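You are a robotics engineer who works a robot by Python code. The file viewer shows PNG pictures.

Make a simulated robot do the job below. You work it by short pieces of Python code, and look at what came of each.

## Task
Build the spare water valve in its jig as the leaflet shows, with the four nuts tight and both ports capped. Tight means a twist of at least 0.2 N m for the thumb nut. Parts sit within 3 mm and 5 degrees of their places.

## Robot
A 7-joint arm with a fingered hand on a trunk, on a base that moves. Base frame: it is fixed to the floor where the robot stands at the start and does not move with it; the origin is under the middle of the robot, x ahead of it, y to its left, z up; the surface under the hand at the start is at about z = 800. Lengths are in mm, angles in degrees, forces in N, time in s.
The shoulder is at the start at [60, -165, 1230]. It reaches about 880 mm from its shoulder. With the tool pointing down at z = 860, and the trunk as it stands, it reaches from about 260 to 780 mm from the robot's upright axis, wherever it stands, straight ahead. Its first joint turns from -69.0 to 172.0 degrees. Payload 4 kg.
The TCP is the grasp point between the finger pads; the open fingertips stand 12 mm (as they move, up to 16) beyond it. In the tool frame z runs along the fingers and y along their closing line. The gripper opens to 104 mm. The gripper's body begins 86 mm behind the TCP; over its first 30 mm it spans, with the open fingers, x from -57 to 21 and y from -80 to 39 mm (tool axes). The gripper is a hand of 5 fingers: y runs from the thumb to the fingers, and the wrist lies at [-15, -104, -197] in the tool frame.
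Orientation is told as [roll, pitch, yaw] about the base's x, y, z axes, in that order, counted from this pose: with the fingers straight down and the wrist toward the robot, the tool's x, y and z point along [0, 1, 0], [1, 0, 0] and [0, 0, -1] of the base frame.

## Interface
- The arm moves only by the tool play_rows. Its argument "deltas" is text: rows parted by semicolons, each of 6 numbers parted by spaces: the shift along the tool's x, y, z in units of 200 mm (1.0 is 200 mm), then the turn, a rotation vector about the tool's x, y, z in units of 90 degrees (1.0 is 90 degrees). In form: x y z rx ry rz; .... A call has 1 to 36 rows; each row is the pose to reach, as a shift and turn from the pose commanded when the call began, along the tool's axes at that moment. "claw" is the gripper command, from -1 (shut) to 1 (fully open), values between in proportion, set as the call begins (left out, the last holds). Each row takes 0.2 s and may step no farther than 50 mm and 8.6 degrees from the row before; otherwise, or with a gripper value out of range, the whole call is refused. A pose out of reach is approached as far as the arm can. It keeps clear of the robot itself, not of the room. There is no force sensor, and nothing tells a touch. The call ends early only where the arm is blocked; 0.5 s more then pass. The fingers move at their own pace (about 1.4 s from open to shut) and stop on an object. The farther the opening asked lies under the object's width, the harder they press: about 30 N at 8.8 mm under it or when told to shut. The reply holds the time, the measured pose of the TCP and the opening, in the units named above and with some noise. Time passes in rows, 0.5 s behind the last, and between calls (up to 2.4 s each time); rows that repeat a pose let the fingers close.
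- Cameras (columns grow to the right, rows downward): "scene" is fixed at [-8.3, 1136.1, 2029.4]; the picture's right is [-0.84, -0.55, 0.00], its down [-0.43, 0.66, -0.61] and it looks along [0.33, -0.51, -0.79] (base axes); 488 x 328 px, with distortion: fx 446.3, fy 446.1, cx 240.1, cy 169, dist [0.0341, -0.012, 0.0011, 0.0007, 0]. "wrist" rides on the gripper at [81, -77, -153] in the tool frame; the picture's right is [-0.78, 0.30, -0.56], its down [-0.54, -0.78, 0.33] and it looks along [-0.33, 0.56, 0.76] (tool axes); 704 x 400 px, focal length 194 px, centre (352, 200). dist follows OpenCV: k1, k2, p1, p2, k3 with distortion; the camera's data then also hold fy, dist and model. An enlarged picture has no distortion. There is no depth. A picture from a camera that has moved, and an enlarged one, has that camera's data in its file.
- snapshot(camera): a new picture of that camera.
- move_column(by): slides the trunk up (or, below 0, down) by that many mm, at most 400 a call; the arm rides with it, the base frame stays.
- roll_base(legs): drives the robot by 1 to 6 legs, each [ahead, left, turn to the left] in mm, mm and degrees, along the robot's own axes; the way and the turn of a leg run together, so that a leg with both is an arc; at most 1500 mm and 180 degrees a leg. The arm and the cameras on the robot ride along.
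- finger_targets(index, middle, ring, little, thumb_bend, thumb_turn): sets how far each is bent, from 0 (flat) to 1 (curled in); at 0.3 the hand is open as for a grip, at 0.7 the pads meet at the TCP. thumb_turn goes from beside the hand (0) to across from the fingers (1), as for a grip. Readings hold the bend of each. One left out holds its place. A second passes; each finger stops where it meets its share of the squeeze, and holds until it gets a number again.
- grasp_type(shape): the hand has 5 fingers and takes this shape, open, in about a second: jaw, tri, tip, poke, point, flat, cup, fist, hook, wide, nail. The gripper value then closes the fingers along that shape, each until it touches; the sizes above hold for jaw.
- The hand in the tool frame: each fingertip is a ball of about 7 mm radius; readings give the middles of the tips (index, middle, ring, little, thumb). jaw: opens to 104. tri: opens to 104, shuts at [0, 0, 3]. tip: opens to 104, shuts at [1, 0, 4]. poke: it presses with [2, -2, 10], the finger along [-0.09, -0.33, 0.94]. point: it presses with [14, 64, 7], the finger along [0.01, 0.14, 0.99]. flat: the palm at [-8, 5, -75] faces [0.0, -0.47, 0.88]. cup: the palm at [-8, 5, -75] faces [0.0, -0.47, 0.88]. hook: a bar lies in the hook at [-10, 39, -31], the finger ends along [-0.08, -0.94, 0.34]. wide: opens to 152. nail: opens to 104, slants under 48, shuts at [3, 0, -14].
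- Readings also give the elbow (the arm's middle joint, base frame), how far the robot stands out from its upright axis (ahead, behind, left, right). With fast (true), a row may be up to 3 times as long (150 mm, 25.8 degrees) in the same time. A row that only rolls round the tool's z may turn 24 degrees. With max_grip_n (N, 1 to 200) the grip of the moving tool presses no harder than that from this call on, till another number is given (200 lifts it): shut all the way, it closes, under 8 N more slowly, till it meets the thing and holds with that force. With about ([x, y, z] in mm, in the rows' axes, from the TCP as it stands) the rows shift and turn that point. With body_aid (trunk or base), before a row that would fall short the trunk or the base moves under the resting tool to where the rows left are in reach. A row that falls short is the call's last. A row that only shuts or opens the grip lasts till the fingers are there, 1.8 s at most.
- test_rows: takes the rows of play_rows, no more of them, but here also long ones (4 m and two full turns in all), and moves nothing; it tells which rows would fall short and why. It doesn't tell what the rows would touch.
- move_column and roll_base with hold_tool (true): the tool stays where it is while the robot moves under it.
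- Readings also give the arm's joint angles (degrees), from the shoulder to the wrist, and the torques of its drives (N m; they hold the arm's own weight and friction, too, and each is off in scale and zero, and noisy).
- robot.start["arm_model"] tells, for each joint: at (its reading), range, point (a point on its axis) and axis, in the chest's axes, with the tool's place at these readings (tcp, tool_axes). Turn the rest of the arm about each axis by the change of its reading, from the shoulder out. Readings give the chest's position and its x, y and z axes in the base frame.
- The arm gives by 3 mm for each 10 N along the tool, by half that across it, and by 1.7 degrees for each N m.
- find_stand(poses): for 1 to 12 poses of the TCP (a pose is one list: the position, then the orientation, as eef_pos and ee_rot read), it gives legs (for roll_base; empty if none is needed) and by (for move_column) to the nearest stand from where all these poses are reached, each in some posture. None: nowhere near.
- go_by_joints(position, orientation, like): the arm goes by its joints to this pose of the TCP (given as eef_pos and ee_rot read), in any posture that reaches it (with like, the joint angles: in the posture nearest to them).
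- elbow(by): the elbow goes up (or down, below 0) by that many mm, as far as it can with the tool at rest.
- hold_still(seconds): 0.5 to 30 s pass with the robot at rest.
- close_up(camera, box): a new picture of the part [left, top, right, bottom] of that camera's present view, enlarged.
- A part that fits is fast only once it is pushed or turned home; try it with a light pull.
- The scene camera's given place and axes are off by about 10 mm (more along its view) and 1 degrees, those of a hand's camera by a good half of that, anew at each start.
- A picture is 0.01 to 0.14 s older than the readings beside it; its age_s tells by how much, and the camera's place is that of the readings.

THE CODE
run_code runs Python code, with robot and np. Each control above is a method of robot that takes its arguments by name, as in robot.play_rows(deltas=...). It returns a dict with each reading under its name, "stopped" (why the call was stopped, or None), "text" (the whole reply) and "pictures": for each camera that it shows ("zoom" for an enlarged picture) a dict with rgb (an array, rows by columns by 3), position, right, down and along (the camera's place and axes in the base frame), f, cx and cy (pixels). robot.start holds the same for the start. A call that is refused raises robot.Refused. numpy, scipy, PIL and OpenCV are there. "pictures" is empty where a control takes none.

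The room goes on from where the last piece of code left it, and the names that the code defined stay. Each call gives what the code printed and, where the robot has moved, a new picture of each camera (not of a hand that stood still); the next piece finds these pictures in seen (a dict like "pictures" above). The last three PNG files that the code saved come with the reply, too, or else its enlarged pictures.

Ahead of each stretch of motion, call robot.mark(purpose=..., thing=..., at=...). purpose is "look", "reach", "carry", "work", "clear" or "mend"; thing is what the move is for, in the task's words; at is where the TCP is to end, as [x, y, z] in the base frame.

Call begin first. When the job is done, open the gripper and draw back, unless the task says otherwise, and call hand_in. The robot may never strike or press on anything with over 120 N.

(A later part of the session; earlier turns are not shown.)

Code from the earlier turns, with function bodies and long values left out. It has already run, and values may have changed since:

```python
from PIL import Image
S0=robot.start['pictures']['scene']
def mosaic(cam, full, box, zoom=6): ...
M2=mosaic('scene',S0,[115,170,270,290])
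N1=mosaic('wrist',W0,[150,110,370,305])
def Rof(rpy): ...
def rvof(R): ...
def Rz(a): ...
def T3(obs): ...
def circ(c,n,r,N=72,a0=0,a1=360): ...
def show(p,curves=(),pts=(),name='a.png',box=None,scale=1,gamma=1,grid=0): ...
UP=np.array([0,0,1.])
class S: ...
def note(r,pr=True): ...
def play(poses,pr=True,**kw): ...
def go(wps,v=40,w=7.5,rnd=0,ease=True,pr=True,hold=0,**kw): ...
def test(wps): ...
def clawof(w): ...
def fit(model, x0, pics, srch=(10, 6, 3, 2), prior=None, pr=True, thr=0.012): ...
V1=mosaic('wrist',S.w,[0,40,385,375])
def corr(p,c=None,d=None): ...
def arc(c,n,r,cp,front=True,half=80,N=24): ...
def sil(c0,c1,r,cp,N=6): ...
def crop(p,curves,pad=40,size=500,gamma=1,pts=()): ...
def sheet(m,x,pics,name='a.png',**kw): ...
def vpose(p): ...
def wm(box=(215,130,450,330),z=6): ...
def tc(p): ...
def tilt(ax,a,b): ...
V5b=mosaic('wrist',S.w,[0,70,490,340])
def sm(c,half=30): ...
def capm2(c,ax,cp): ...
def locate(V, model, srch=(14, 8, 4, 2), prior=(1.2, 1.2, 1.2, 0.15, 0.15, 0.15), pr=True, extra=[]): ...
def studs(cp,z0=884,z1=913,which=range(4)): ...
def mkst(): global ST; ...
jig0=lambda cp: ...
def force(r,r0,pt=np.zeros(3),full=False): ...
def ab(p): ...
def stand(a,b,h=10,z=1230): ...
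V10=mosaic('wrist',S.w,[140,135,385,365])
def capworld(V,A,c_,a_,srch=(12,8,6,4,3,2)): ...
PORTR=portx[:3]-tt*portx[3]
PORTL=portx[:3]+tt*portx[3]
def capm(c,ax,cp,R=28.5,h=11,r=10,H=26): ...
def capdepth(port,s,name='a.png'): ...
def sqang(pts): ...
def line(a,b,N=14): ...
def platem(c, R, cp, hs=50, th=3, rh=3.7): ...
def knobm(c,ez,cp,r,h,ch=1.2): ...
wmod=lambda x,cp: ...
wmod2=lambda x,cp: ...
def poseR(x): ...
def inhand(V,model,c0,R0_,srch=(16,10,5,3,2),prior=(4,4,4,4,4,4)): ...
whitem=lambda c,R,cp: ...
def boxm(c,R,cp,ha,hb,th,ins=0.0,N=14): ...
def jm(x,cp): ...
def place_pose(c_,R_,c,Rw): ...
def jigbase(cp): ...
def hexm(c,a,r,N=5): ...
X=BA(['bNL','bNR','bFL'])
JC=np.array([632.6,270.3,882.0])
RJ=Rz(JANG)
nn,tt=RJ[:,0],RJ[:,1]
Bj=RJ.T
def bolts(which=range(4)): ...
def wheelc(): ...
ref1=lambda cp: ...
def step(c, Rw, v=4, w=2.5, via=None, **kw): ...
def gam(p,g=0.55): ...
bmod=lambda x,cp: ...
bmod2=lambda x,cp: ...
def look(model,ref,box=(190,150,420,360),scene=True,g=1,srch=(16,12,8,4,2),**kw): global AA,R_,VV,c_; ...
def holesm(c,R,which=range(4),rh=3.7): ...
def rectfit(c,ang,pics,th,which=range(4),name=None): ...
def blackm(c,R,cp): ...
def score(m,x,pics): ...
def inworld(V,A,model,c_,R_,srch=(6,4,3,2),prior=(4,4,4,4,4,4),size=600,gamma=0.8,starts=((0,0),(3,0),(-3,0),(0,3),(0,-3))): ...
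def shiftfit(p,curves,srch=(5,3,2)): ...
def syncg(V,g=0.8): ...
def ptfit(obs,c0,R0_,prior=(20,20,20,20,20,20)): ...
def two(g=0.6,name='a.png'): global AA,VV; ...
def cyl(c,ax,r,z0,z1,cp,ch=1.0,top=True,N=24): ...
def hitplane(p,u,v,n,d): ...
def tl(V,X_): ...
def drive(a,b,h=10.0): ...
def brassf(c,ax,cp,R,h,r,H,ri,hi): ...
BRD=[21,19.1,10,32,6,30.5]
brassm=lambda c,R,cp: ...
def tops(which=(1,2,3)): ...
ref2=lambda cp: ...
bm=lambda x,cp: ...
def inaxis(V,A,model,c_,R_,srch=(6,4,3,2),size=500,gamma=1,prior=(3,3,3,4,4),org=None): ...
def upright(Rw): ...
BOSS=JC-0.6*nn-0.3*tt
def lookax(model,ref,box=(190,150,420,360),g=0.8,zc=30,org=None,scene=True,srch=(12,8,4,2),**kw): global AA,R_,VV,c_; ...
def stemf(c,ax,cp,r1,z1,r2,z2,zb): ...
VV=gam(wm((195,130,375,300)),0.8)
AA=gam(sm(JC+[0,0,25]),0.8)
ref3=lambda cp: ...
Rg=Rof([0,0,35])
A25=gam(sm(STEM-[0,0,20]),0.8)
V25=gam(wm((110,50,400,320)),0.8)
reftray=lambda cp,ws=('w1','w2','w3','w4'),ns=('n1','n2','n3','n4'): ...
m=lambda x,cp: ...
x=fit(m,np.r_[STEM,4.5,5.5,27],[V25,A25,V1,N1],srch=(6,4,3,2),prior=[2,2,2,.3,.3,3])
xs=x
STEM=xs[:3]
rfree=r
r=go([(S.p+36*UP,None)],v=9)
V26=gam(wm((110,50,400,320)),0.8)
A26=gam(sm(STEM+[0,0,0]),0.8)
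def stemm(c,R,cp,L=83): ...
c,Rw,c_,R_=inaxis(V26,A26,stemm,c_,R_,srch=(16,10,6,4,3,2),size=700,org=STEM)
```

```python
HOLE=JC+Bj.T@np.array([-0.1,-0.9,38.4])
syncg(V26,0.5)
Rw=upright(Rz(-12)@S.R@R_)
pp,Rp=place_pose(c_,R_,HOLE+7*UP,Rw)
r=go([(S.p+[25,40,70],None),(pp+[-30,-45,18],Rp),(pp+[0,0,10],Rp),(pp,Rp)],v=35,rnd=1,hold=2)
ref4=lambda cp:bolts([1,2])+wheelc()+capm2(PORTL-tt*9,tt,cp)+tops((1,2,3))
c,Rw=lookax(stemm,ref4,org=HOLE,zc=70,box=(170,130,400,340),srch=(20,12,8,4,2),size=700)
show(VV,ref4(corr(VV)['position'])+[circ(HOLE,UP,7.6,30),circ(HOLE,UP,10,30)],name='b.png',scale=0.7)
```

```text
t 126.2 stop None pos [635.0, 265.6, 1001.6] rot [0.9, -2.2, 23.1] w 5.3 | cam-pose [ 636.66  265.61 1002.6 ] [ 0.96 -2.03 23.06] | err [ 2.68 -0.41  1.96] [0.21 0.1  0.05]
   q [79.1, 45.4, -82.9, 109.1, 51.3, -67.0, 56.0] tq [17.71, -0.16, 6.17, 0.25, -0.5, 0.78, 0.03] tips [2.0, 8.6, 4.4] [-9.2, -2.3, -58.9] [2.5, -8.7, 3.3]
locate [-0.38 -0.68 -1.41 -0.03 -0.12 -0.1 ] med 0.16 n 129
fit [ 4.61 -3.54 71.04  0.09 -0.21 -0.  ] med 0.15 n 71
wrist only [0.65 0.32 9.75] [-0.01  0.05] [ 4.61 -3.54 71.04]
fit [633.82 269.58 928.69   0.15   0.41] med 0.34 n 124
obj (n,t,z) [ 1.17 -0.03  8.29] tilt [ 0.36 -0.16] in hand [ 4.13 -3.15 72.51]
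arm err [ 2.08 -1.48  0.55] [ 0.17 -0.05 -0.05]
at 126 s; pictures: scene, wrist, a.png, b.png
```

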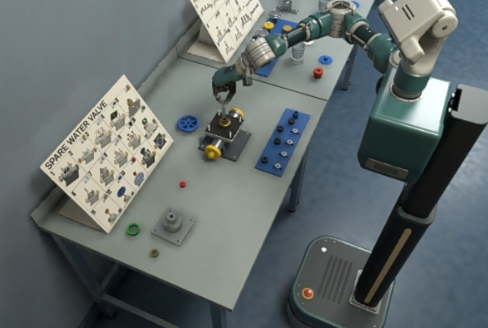

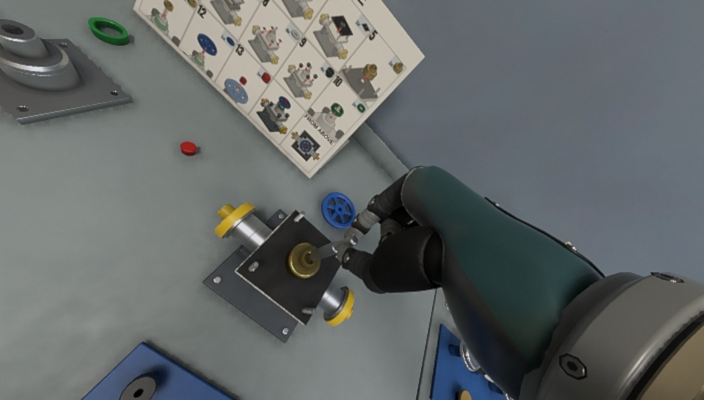

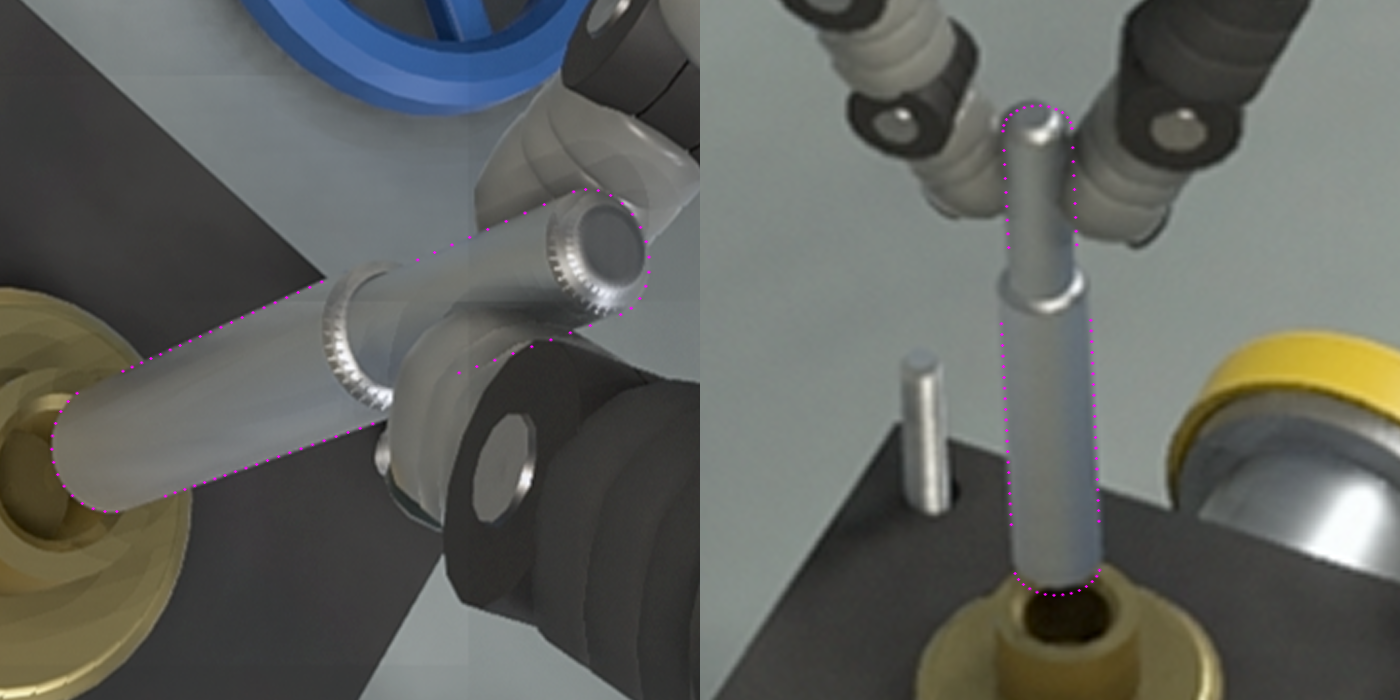

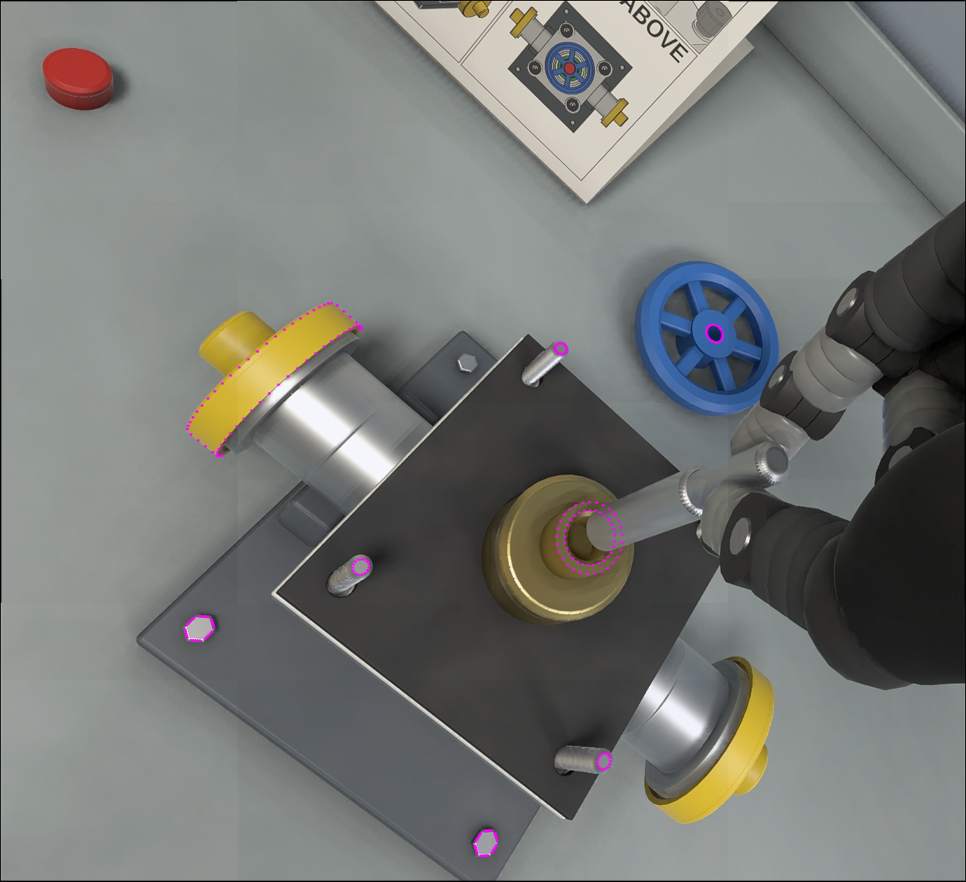

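```python
rfree=S.r
d=-0.9*nn-0.1*tt
go([(S.p+d-5*UP,None),(S.p+d-19*UP,None)],v=3.5);print('F',Bj@force(S.r,rfree))
c,Rw=lookax(stemm,ref4,org=HOLE,zc=70,box=(170,130,400,340),size=600)
```

```text
t 127.8 stop None pos [635.0, 263.9, 981.1] rot [0.8, -2.2, 23.1] w 5.3 | cam-pose [633.69 265.62 982.66] [ 1.05 -2.17 22.91] | err [ 0.58 -0.14  1.02] [ 0.35  0.02 -0.09]
   q [76.9, 45.4, -83.5, 108.7, 48.8, -65.5, 56.8] tq [18.0, 0.31, 6.2, 0.59, -0.42, 0.76, 0.01] tips [2.0, 8.6, 4.4] [-9.2, -2.3, -58.9] [2.5, -8.7, 3.3]
F [-0.99 -0.28  0.8 ]
locate [ 1.74 -0.97 -1.57 -0.23 -0.11  0.05] med 0.2 n 129
fit [ 3.73 -2.29 68.08 -2.35 -2.05 -0.  ] med 0.3 n 64
wrist only [ 1.14 -0.53 -7.38] [-2.44  1.38] [ 3.73 -2.29 68.08]
fit [634.09 268.9  912.01   0.01   0.43] med 0.43 n 105
obj (n,t,z) [ 1.32 -0.75 -8.39] tilt [-2.02  1.3 ] in hand [ 3.47 -2.2  69.1 ]
arm err [ 2.09 -1.5  -0.55] [ 0.11 -0.11 -0.04]
at 128 s; pictures: scene, wrist, a.png
```

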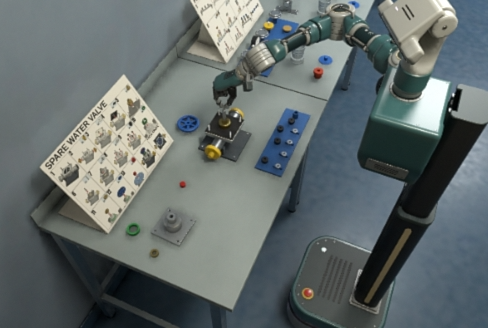

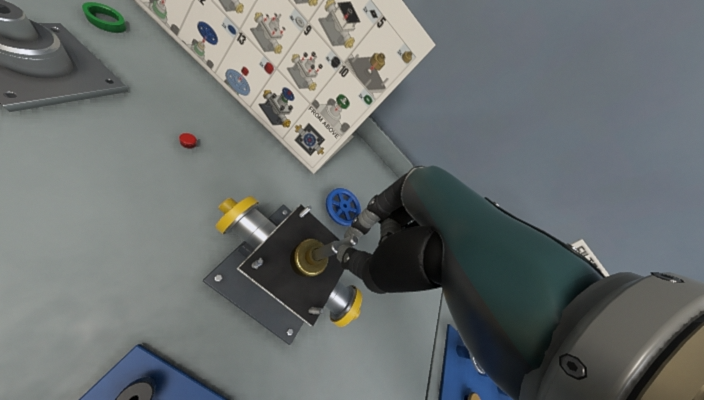

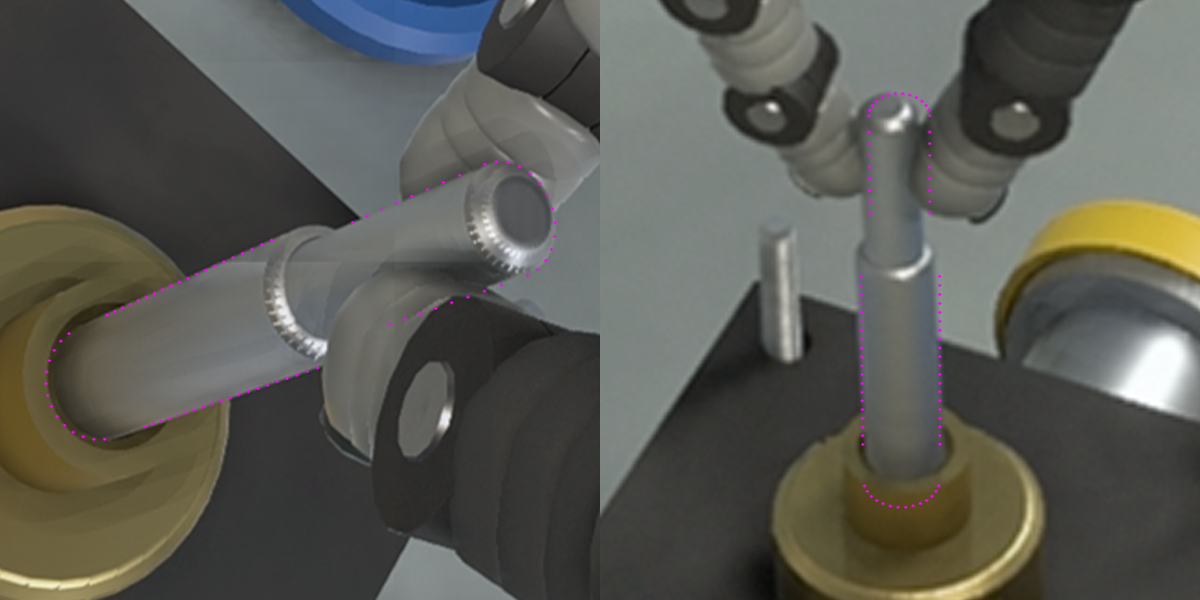

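```python
robot.mark(purpose='work',thing='stem',at=[634,265,977])
def stemtop(V,A,z0):
    m=lambda x,cp:(lambda ax,t:[*sil(t-ax*62,t-ax*28,5.95,cp,16),*sil(t-ax*26,t-ax*1,4.5,cp,8),arc(t-ax*1.3,ax,4.5,cp,False,90,14),arc(t-ax*28.3,ax,5.95,cp,True,60,10)])(tilt(UP,x[3],x[4]),x[:3])
    x=fit(m,np.r_[HOLE[:2],z0,0,0],[p for p in(V,A) if p is not None],srch=(8,5,3,2),prior=[2,2,3,2,2]);print('top',Bj@(x[:3]-HOLE));sheet(m,x,[p for p in(V,A) if p is not None],size=450,pad=25);return x
stemtop(VV,AA,993)
go([(S.p-8*UP,None)],v=2.5);print('F',Bj@force(S.r,rfree))
VV=gam(wm((170,130,400,340)),0.8);AA=gam(sm(JC+[0,0,70]),0.8);locate(VV,ref4,srch=(12,8,4,2),prior=(1.5,1.5,1.5,.2,.2,.2));print(vpose(VV)[0]-S.p)
x=stemtop(VV,AA,989)
```

```text
fit [633.95 269.01 991.19   0.73  -0.26] med 0.38 n 108
top [ 1.2  -0.61 70.79]
t 129.3 stop None pos [635.3, 263.5, 974.2] rot [0.9, -2.2, 23.1] w 5.3 | cam-pose [635.08 265.06 973.05] [ 1.01 -2.12 22.85] | err [ 1.97 -0.69 -0.59] [ 0.3   0.04 -0.15]
   q [75.9, 45.3, -83.8, 108.5, 47.8, -64.8, 57.0] tq [17.89, 1.03, 5.92, 1.19, -0.42, 0.66, 0.08] tips [1.8, 6.9, 2.7] [-9.2, -2.3, -58.9] [-0.3, -6.6, 2.2]
F [-1.83 -0.59  1.18]
locate [ 0.03 -0.73 -0.09 -0.1  -0.09  0.15] med 0.15 n 113
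[ 2.   -1.42 -0.68]
fit [634.03 269.3  987.56   1.31  -0.64] med 0.29 n 70
top [ 1.33 -0.34 67.16]
at 129 s; pictures: scene, wrist, a.png
```

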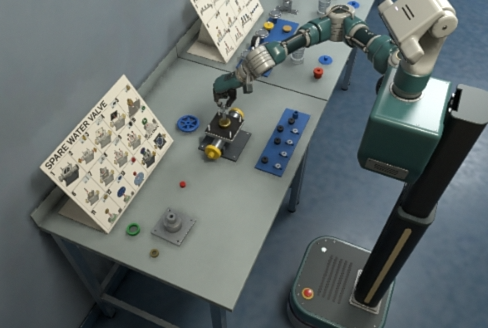

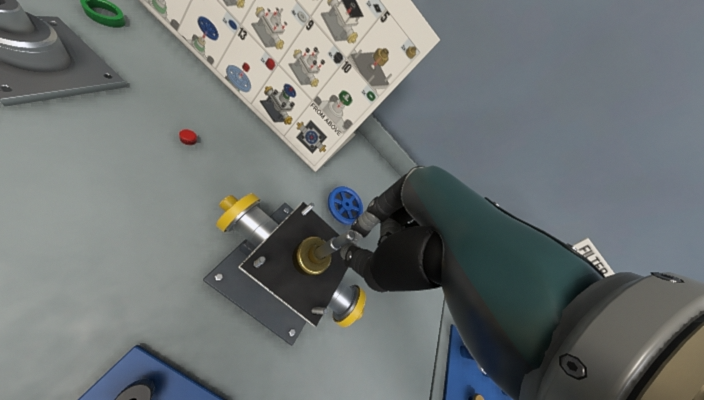

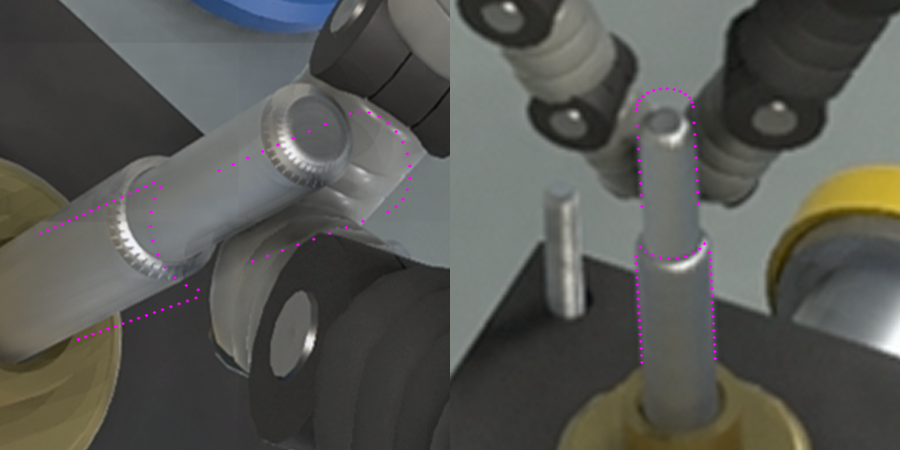

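```python
def stemtop(V,A,top0,tl0=(0,0),srch=(8,5,3,2),name='a.png'):
    pics=[p for p in(V,A) if p is not None]
    def m(x,cp):
        ax=np.array([x[3],x[4],57.3]);ax/=np.linalg.norm(ax);t=x[:3]
        return [*sil(t-ax*62,t-ax*28,5.95,cp,16),*sil(t-ax*26,t-ax*1,4.5,cp,8),arc(t-ax*1.3,ax,4.5,cp,False,90,14),circ(t,ax,3.0,16),arc(t-ax*28.3,ax,5.95,cp,True,60,10)]
    x=fit(m,np.r_[top0,tl0],pics,srch=srch,prior=[3,3,3,3,3]);print('top',Bj@(x[:3]-HOLE),'tilt',(Bj@np.r_[x[3:5],0])[:2],'at hole',(Bj@(x[:3]-np.r_[x[3:5],57.3]/57.3*(x[2]-HOLE[2])-HOLE))[:2]);sheet(m,x,pics,name,size=450,pad=25);return x
M_=crop.M  # last crop: scene
mm=lambda x,cp:(lambda ax,t:[*sil(t-ax*62,t-ax*28,5.95,cp,16),*sil(t-ax*26,t-ax*1,4.5,cp,8),arc(t-ax*1.3,ax,4.5,cp,False,90,14),arc(t-ax*28.3,ax,5.95,cp,True,60,10)])(tilt(UP,x[3],x[4]),x[:3])
def uncrop(p,curves,u,v,**kw):
    crop(p,curves,**kw);M=crop.M;return (u-M[0,2])/M[0,0],(v-M[1,2])/M[1,1]
a1=uncrop(VV,mm(x,corr(VV)['position']),319,127,size=450,pad=25);a2=uncrop(AA,mm(x,corr(AA)['position']),665-450,121,size=450,pad=25)
Xq,e=T3([(VV,*a1),(AA,*a2)]);print(Xq,e,Bj@(Xq-HOLE))
xt=stemtop(VV,AA,Xq,(Xq-HOLE)[:2]/66*57.3)
```

```text
[629.02 275.73 991.04] [array([ 1.6, -0.9]), array([0.3, 0.4])] [-2.46  6.88 70.64]
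fit [629.17 275.65 990.48  -2.71   4.58] med 0.27 n 118
top [-2.33  6.77 70.08] tilt [-1.86  4.98] at hole [-0.06  0.67]
at 129 s; pictures: a.png
```

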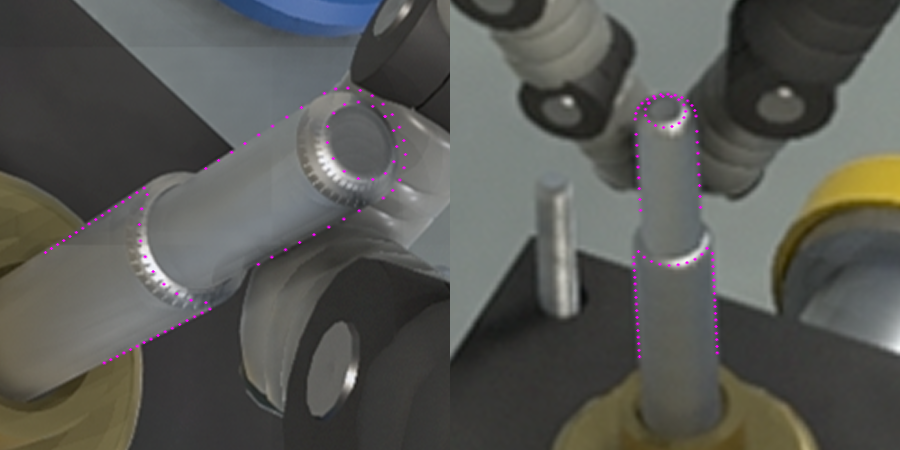

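```python
robot.mark(purpose='mend',thing='stem',at=[634,266,976])
r=play([(S.p,S.R)]*2,claw=clawof(26))
VV=gam(wm((170,130,400,340)),0.8);AA=gam(sm(JC+[0,0,70]),0.8);locate(VV,ref4,srch=(12,8,4,2),prior=(1.5,1.5,1.5,.2,.2,.2))
Image.fromarray(np.hstack([show(VV,scale=0.8,box=[600,400,1300,1100],name=None),show(AA,name=None,scale=560/300,box=[100,0,400,300])])).save('b.png')
xt=stemtop(VV,AA,xt[:3],xt[3:],srch=(16,12,8,5,3,2))
```

```text
t 130.4 stop None pos [635.3, 263.6, 974.3] rot [0.9, -2.2, 23.1] w 24.7 | cam-pose [635.2  265.18 973.16] [ 1.01 -2.13 22.85] | err [ 2.09 -0.58 -0.48] [ 0.3   0.04 -0.15]
   q [75.9, 45.3, -83.8, 108.5, 47.8, -64.8, 57.0] tq [17.87, 0.85, 5.98, 0.66, -0.41, 0.65, 0.04] tips [-0.5, 19.7, 4.7] [-8.0, -3.1, -46.8] [-0.5, -21.7, 2.5]
locate [-0.03 -0.69 -0.13 -0.13 -0.12  0.14] med 0.19 n 117
fit [628.63 274.92 991.03  -5.61   7.08] med 0.19 n 84
top [-2.99  6.15 70.63] tilt [-4.26  7.96] at hole [ 2.27 -3.67]
at 130 s; pictures: scene, wrist, b.png, a.png
```

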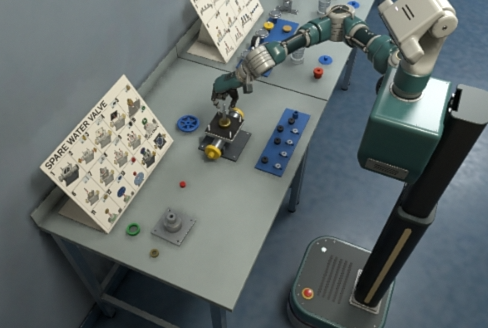

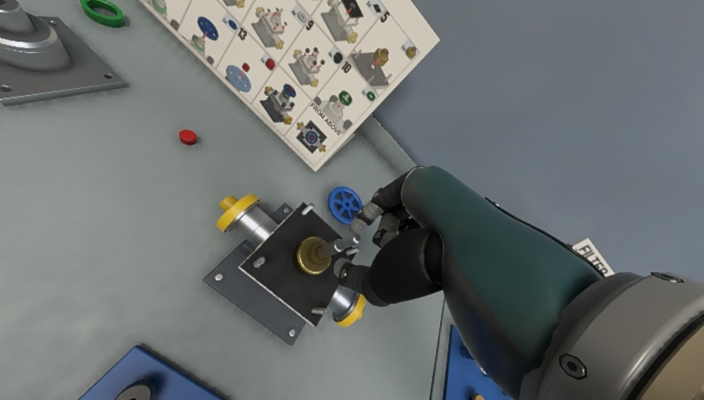

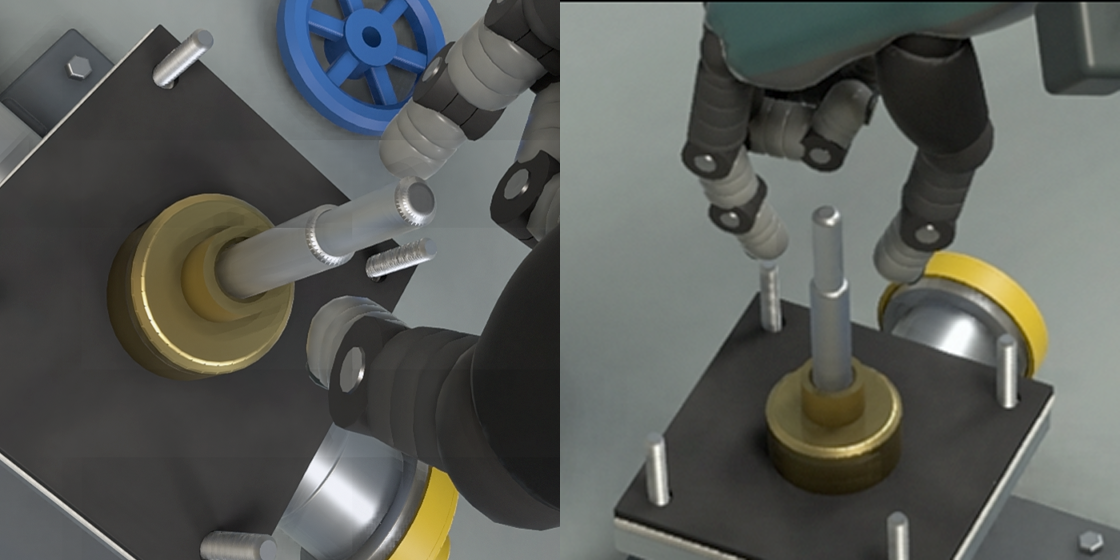

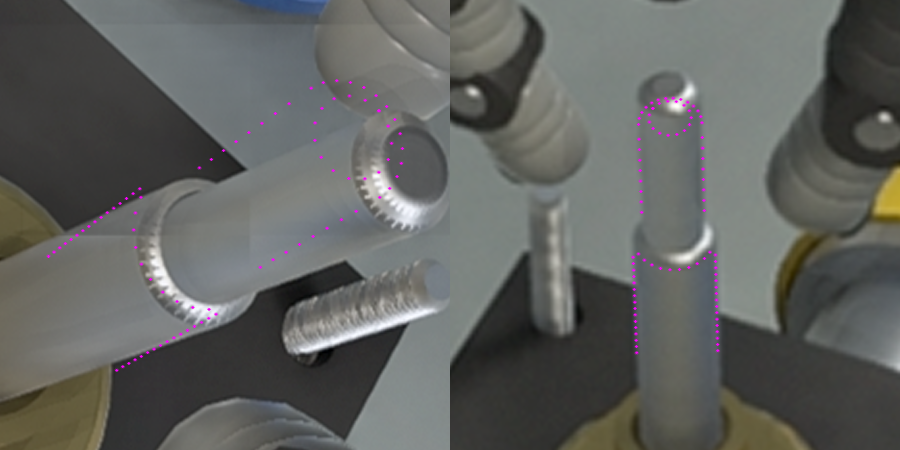

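```python
Xq,e=T3([(VV,600+419/0.8,400+202/0.8),(AA,100+(826-560)*300/560,213*300/560)]);print(Xq,e,Bj@(Xq-HOLE))
xt=stemtop(VV,AA,Xq,(Xq-HOLE)[:2]/70*57.3,srch=(5,3,2))
m=lambda x,cp:brassf(x[:3],UP,cp,*BRD)[:7]
x=fit(m,np.r_[HOLE[:2],888.4],[VV,AA],srch=(5,3,2),prior=[2,2,0.3]);print(Bj@(x-JC))
print(tl(VV,xt[:3]))
```

```text
[632.38 269.38 989.6 ] [array([ 3.5, -1.9]), array([0.5, 0.9])] [-0.28  0.03 69.2 ]
fit [632.57 269.68 989.23  -0.15   0.13] med 0.37 n 135
top [-0.04  0.29 68.83] tilt [-0.12  0.16] at hole [0.1  0.11]
fit [632.48 269.78 888.35] med 0.34 n 107
[-0.21 -0.49  6.35]
[  6.04   0.25 -16.12]
at 130 s; pictures: a.png
```

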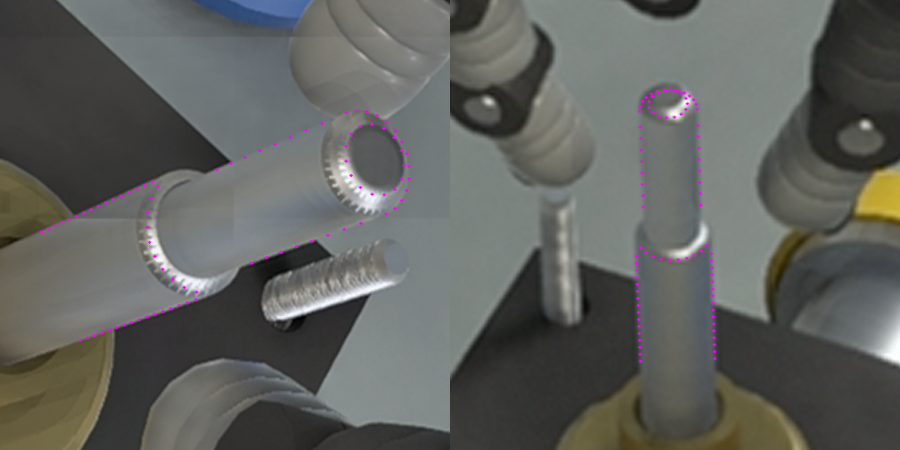

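```python
def bonf(c,R,cp,r1,h1,r2,h2,ri,which=range(4),th=9.5,ch=3.0):
    ez=R[:,2]
    return holesm(c,R,which)+boxm(c,R,cp,52,52,th,N=18)+[arc(c,ez,r1,cp,True,75,20),*sil(c,c+ez*(h1-ch),r1,cp,6),circ(c+ez*h1,ez,r1-ch,40),arc(c+ez*h1,ez,r2,cp,True,75,14),*sil(c+ez*h1,c+ez*(h2-1.5),r2,cp,6),circ(c+ez*h2,ez,r2-1.5,30),circ(c+ez*h2,ez,ri,24)]
m=lambda x,cp:bonf(x[:3],Rz(x[3]),cp,*x[4:])
xbo=fit(m,np.r_[562.1,654.4,809.9,7.1,28,34,15,56,6.6],[V10,M2,V5b],srch=(8,5,3,2));sheet(m,xbo,[V10,M2,V5b],size=550,pad=15)
BO=xbo[:3]
test([(S.p+[0,0,35],S.R),(BO+[0,-60,150],Rof([0,0,50])),(BO+[0,0,90],Rof([0,0,52])),(BO+[0,0,22],Rof([0,0,52])),(BO+[0,0,90],Rof([0,0,52])),(JC+[0,0,160],Rof([0,0,55])),(JC+[0,0,38],Rof([0,0,55]))])
```

```text
fit [562.15 654.46 809.88   7.1   26.92  33.28  14.19  55.25   6.4 ] med 0.23 n 721
every row is in reach
at 130 s; pictures: scene, wrist, a.png
```

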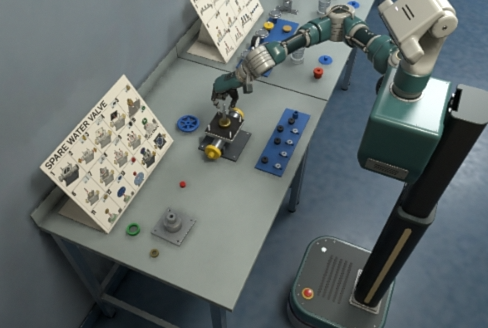

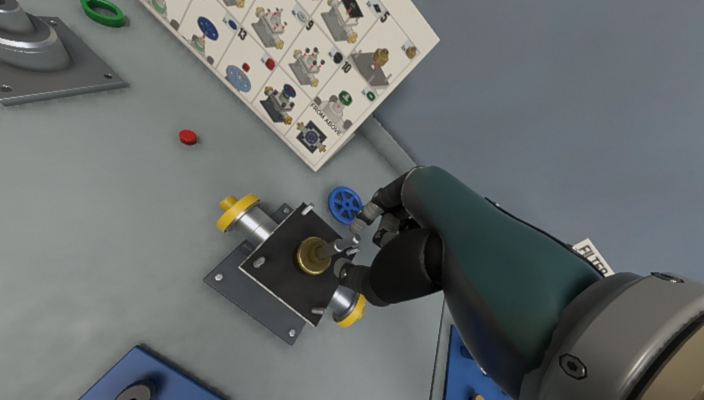

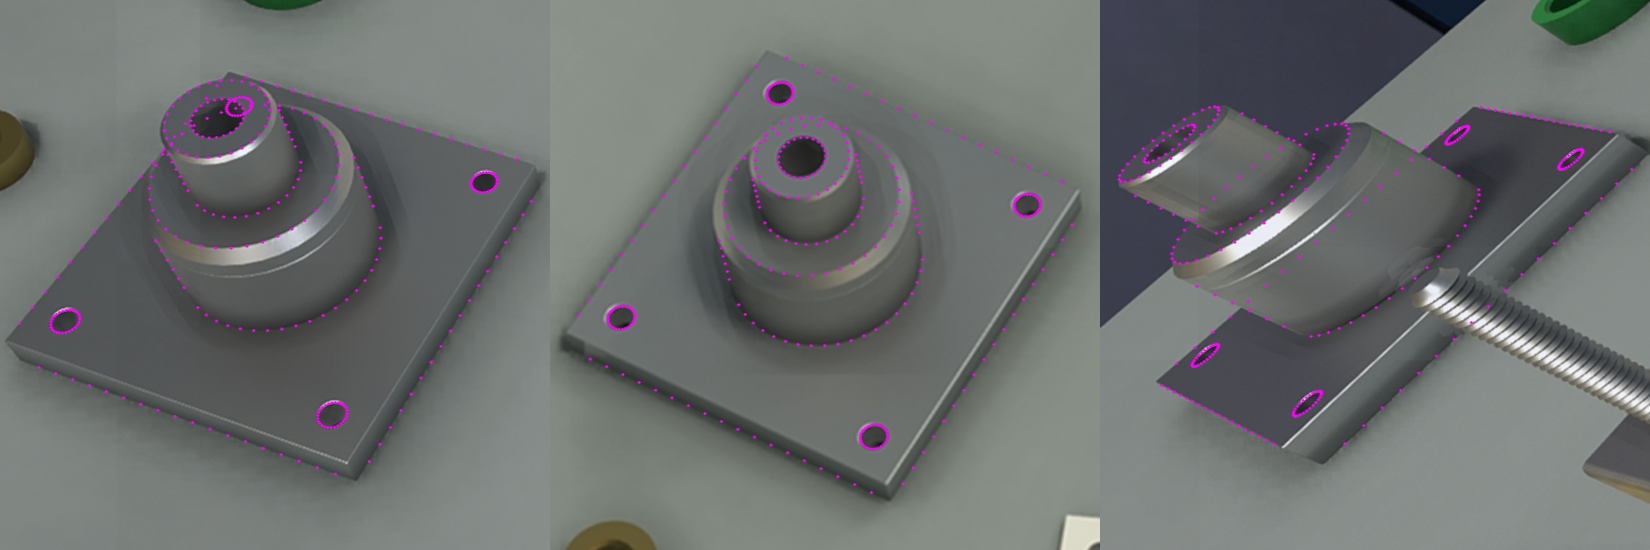

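```python
robot.mark(purpose='clear',thing='stem',at=[633,270,1015])
syncg(VV,0.8)
go([(S.p+[0,0,38],None)],v=20,ease=False,pr=False)
robot.mark(purpose='reach',thing='bonnet',at=[562,654,832])
Rg=Rof([0,0,50])
go([(S.p+[-10,90,5],Rof([0,0,30])),(BO+[5,-40,135],Rof([0,0,48])),(BO+[0,0,95],Rg)],v=48,rnd=1,pr=False)
r=robot.grasp_type(shape='tri');note(r,False)
r=go([(BO+[0,0,48],Rg)],v=20,claw=clawof(70),hold=2,max_grip_n=200);print(r['fingertips'])
V27=gam(wm((230,150,430,370)),0.8)
BOD=list(xbo[4:])
bonm=lambda c,R,cp:bonf(c,R,cp,*BOD)
m=lambda x,cp:bonm(x[:3],Rz(x[3]),cp)
x=fit(m,xbo[:4],[V27],srch=(16,10,5,3,2));sheet(m,x,[V27],size=800);print(S.mR.T@(x[:3]-S.mp))
```

```text
t 137.3 stop None pos [560.3, 653.7, 858.2] rot [-0.1, 0.1, 50.2] w 71.8 | cam-pose [561.05 652.16 857.4 ] [ 0.02  0.2  50.06] | err [-1.1  -2.3  -0.48] [-0.14  0.14  0.06]
   q [68.5, -18.1, -91.0, 46.3, 50.2, -48.1, 35.4] tq [20.14, -4.26, 3.85, 1.89, -0.28, 0.74, 0.05] tips [8.3, 41.8, 4.4] [-8.8, 42.2, 3.2] [0.3, -43.3, 2.7]
[[8.3, 41.8, 4.4], [-8.8, 42.2, 3.2], [-24.9, -6.5, -55.5], [-37.4, -8.2, -62.1], [0.3, -43.3, 2.7]]
fit [562.05 652.77 809.16   7.14] med 0.36 n 185
[-0.39  1.28 48.24]
at 137 s; pictures: scene, wrist, a.png
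```

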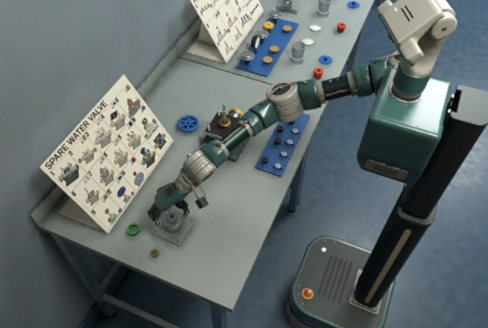

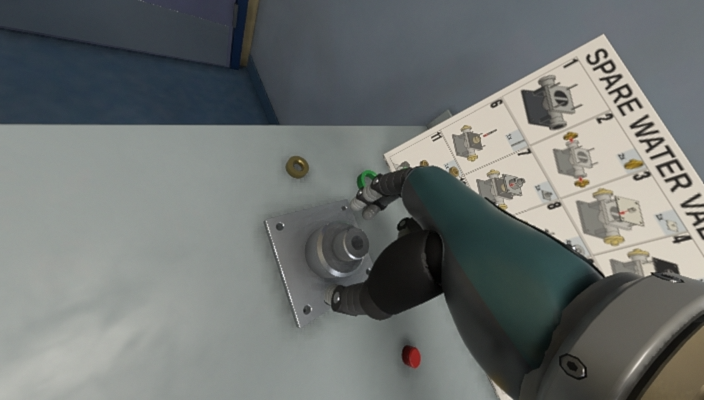

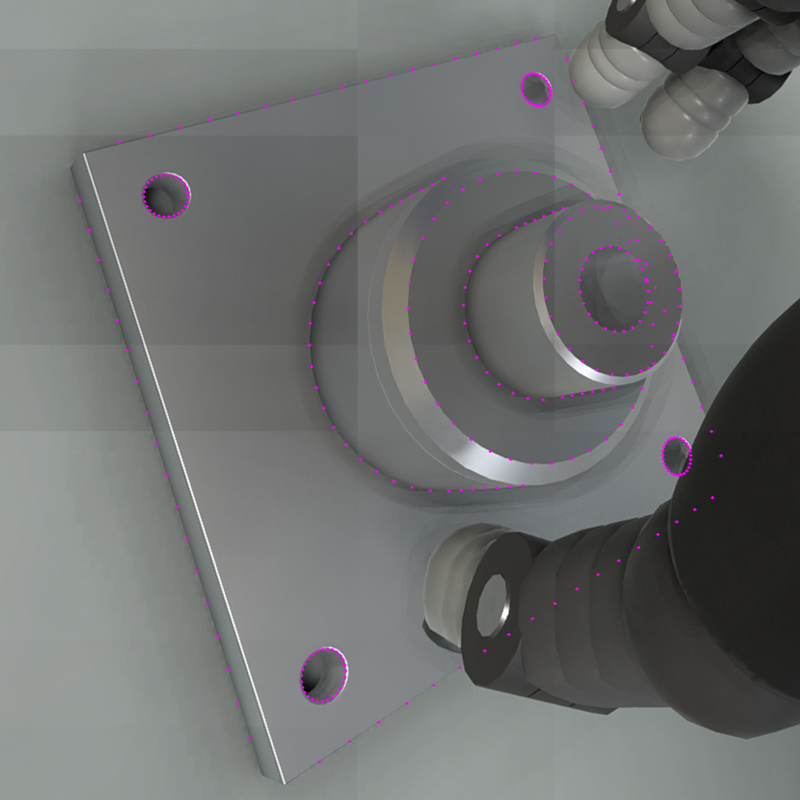

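```python
rfree=S.r
d=S.mR@(np.array([-0.4,1.3,48.2])-np.array([0.2,0.2,23.0]))
go([(S.p+d,None)],v=12,pr=False);print('F',force(S.r,rfree))
r=play([(S.p,S.R)]*3,claw=-1,max_grip_n=30);print(r['fingertips']);rfree=r
robot.mark(purpose='carry',thing='bonnet',at=[632,270,921])
r=go([(S.p+22*UP,None)],v=8,hold=1);print('F',force(S.r,rfree))
V28=gam(wm((230,150,430,370)),0.8)
Rb0=Rg.T@Rz(7.1)
c_,R_=inhand(V28,bonm,[0.2,0.2,23],Rb0);print(c_,rvof(R_@Rb0.T));Image.fromarray(inhand.im).save('a.png')
```

```text
F [ 0.7   2.04 -2.63]
t 140.6 stop None pos [562.0, 654.2, 832.8] rot [-0.1, 0.1, 50.1] w 38.8 | cam-pose [561.98 653.07 832.19] [ 0.01  0.14 50.02] | err [-1.27 -1.78 -0.48] [-0.11  0.1   0.02]
   q [67.1, -19.7, -93.5, 41.9, 51.4, -44.5, 34.6] tq [19.77, -5.9, 3.87, 2.23, -0.1, 1.12, 0.03] tips [9.9, 29.3, 4.4] [-9.7, 28.3, 4.0] [-0.5, -30.9, 3.8]
[[9.9, 29.3, 4.4], [-9.7, 28.3, 4.0], [-25.3, -6.8, -61.4], [-36.6, -8.1, -66.4], [-0.5, -30.9, 3.8]]
t 142.0 stop None pos [559.6, 654.7, 854.7] rot [-0.1, 0.2, 50.2] w 37.7 | cam-pose [561.58 654.24 856.08] [ 0.09  0.21 50.05] | err [-1.66 -0.62  1.41] [-0.1   0.21  0.05]
   q [69.2, -18.4, -92.3, 46.1, 51.3, -47.6, 36.0] tq [24.88, -5.79, 5.66, 2.47, -0.48, 1.43, 0.12] tips [9.9, 29.3, 4.4] [-9.2, 29.5, 3.6] [-0.5, -30.9, 3.8]
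F [ 0.27 -2.35  8.85]
fit [ 1.62 -0.14 22.6  -0.29  0.25 -1.42] med 0.44 n 167
[ 1.62 -0.14 22.6 ] [-0.29  0.25 -1.42]
at 142 s; pictures: scene, wrist, a.png
```

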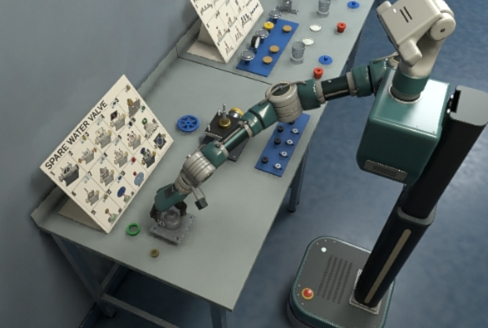

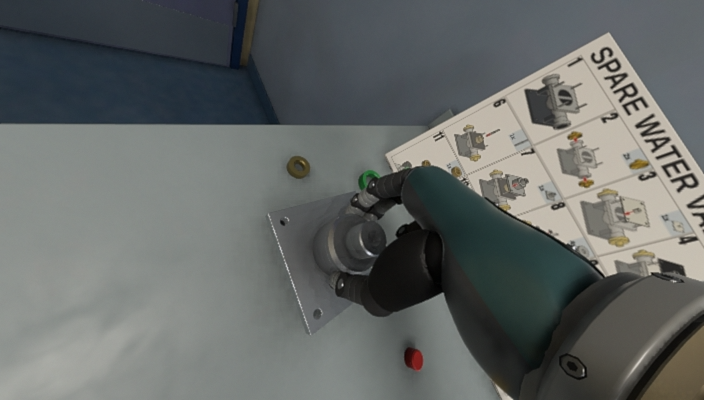

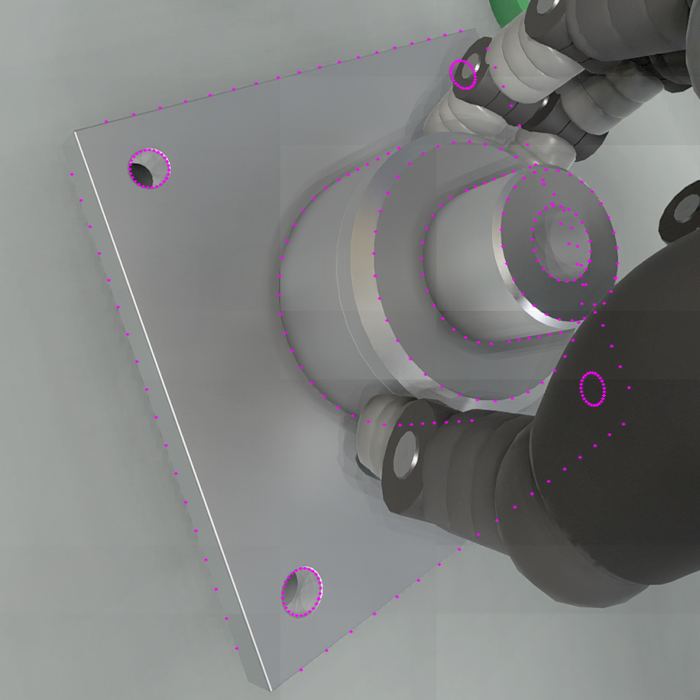

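```python
pp,Rp=place_pose(c_,R_,np.r_[JC[:2],1007],RJ)
r=go([(S.p+[5,-40,90],None),(pp+[-20,130,12],Rp),(pp+[0,0,10],Rp),(pp,Rp)],v=38,rnd=1,hold=2)
def bonm(c,R,cp):
    ez=R[:,2];r1,h1,r2,h2,ri=BOD
    return holesm(c,R)+boxm(c,R,cp,52,52,0,N=18)+[arc(c,ez,r1,cp,True,75,20),*sil(c,c+ez*(h1-3),r1,cp,6),arc(c+ez*h1,ez,r1-3,cp,True,110,30),arc(c+ez*h1,ez,r2,cp,True,75,14),*sil(c+ez*h1,c+ez*(h2-1.5),r2,cp,6),circ(c+ez*h2,ez,r2-1.5,30),circ(c+ez*h2,ez,ri,24)]
VV=gam(wm((150,100,430,400)),0.8);AA=gam(sm(JC+[0,0,110]),0.8)
c_,R_=inhand(VV,bonm,c_,R_);print(c_,rvof(R_@Rb0.T))
show(VV,ref3(corr(VV)['position'])+reftray(None),pts=[X['red'],X['leaf']],name='b.png',scale=0.6)
inworld(VV,AA,bonm,c_,R_,starts=((0,0),));
```

```text
t 146.1 stop None pos [633.0, 271.0, 1030.6] rot [-0.2, 0.2, 51.6] w 0.0 | cam-pose [ 634.92  271.53 1030.55] [-0.1   0.29 51.63] | err [0.98 1.97 0.94] [ 0.1   0.13 -0.05]
   q [82.3, 46.2, -79.7, 101.8, 76.3, -59.9, 15.0] tq [19.05, 0.0, 6.19, 0.13, -0.2, 0.79, 0.06] tips [9.2, 4.0, 3.0] [-8.7, 1.0, 1.8] [-0.2, 2.7, 0.7]
fit [ 3.06 -1.   21.33  1.44  1.99  0.06] med 0.38 n 42
[ 3.06 -1.   21.33] [ 1.12  2.26 -1.35]
scores [np.float64(0.09)]
obj-jig (n,t,z) [ -0.52   2.79 126.96] rot [1.36 2.58 0.59]
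at 146 s; pictures: scene, wrist, b.png, a.png
```

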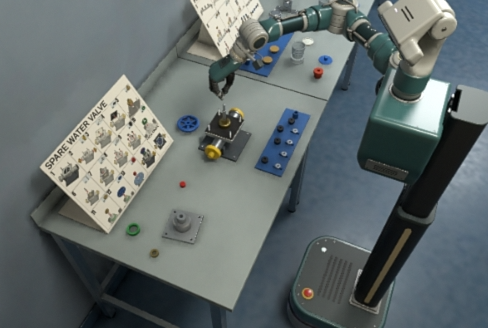

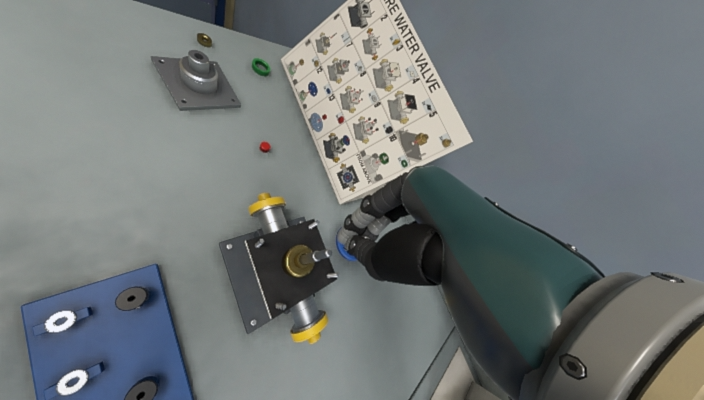

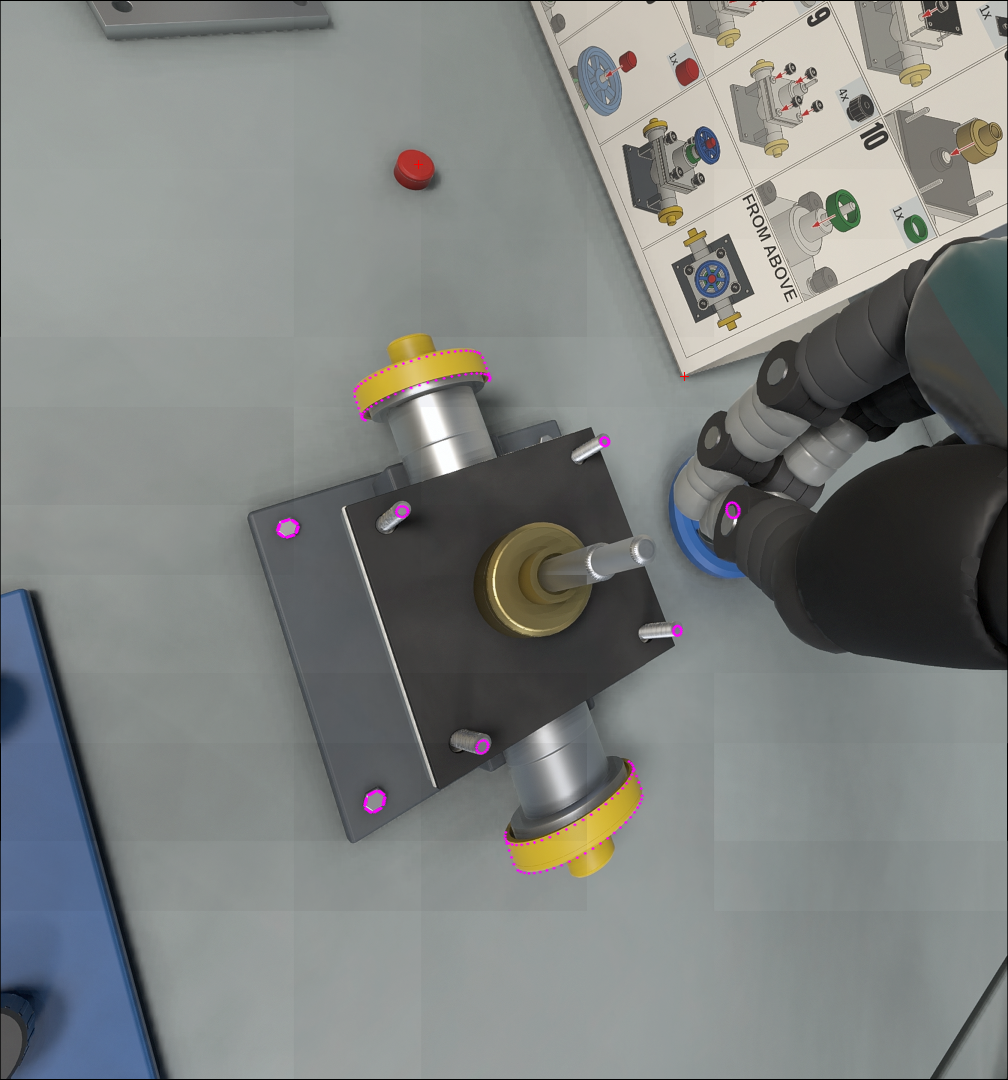

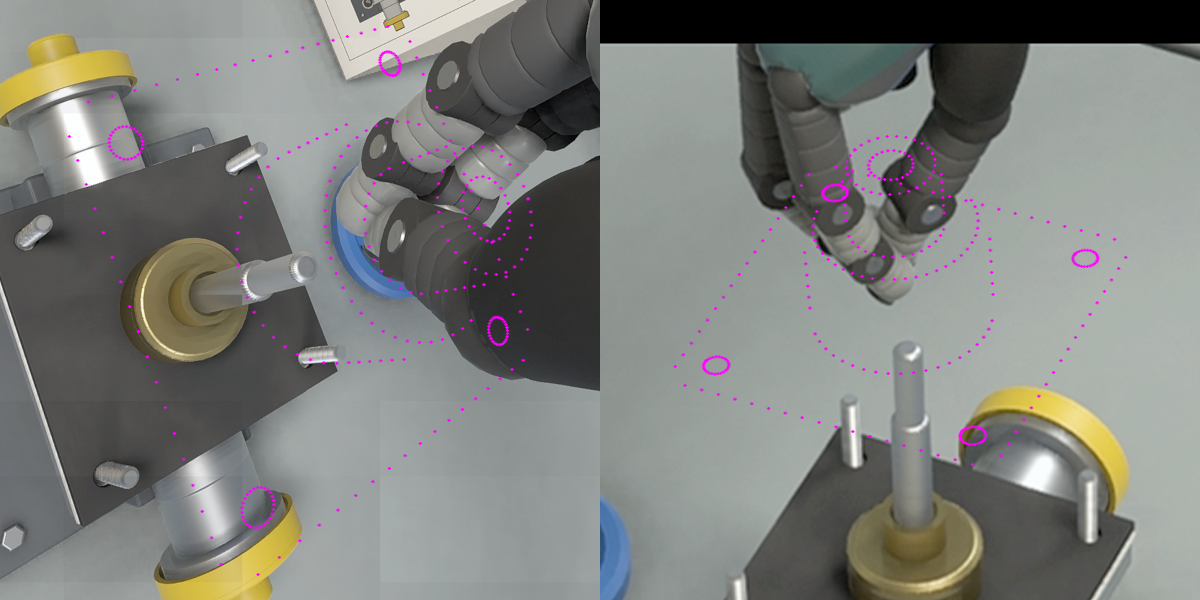

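```python
M3=mosaic('scene',S0,[115,170,270,290]);V29=gam(mosaic('wrist',S.w,[140,20,290,160]),0.8)
locate(VV,lambda cp:bolts([1,2])+capm2(PORTL-tt*9,tt,cp)+capm2(PORTR+tt*9,-tt,cp)+tops((0,1,2,3)),srch=(12,8,4,2),prior=(1.5,1.5,1.5,.2,.2,.2))
show(M3,pts=[X['green'],X['collar'],X['red']],name='a.png');show(V29,pts=[X['green'],X['collar'],X['red']],name='b.png')
for l in S.log[-5:]: print(l[0]['time_s'],l[0]['gripper_width'],l[0]['bend'],l[0]['fingertips'],l[0]['joint torques'])
```

```text
locate [-2.84 -1.09  0.16  0.1  -0.89 -0.08] med 0.27 n 156
137.3 71.8 [0.43, 0.43, 0.95, 0.96, 0.42, 0.99] [[8.3, 41.8, 4.4], [-8.8, 42.2, 3.2], [-24.9, -6.5, -55.5], [-37.4, -8.2, -62.1], [0.3, -43.3, 2.7]] [20.14, -4.26, 3.85, 1.89, -0.28, 0.74, 0.05]
138.5 71.8 [0.43, 0.43, 0.95, 0.96, 0.42, 0.99] [[8.3, 41.8, 4.4], [-8.8, 42.2, 3.2], [-24.9, -6.5, -55.5], [-37.4, -8.2, -62.1], [0.3, -43.3, 2.7]] [19.16, -4.83, 3.51, 1.83, -0.27, 0.9, 0.07]
140.6 38.8 [0.52, 0.54, 0.99, 1.0, 0.55, 1.0] [[9.9, 29.3, 4.4], [-9.7, 28.3, 4.0], [-25.3, -6.8, -61.4], [-36.6, -8.1, -66.4], [-0.5, -30.9, 3.8]] [19.77, -5.9, 3.87, 2.23, -0.1, 1.12, 0.03]
142.0 37.7 [0.52, 0.54, 1.0, 1.0, 0.55, 1.0] [[9.9, 29.3, 4.4], [-9.2, 29.5, 3.6], [-25.2, -5.2, -65.2], [-37.7, -4.9, -70.4], [-0.5, -30.9, 3.8]] [24.88, -5.79, 5.66, 2.47, -0.48, 1.43, 0.12]
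146.1 0.0 [0.71, 0.72, 1.0, 1.0, 0.7, 1.0] [[9.2, 4.0, 3.0], [-8.7, 1.0, 1.8], [-25.4, -4.0, -64.6], [-36.4, -6.1, -70.2], [-0.2, 2.7, 0.7]] [19.05, 0.0, 6.19, 0.13, -0.2, 0.79, 0.06]
at 146 s; pictures: a.png, b.png
```

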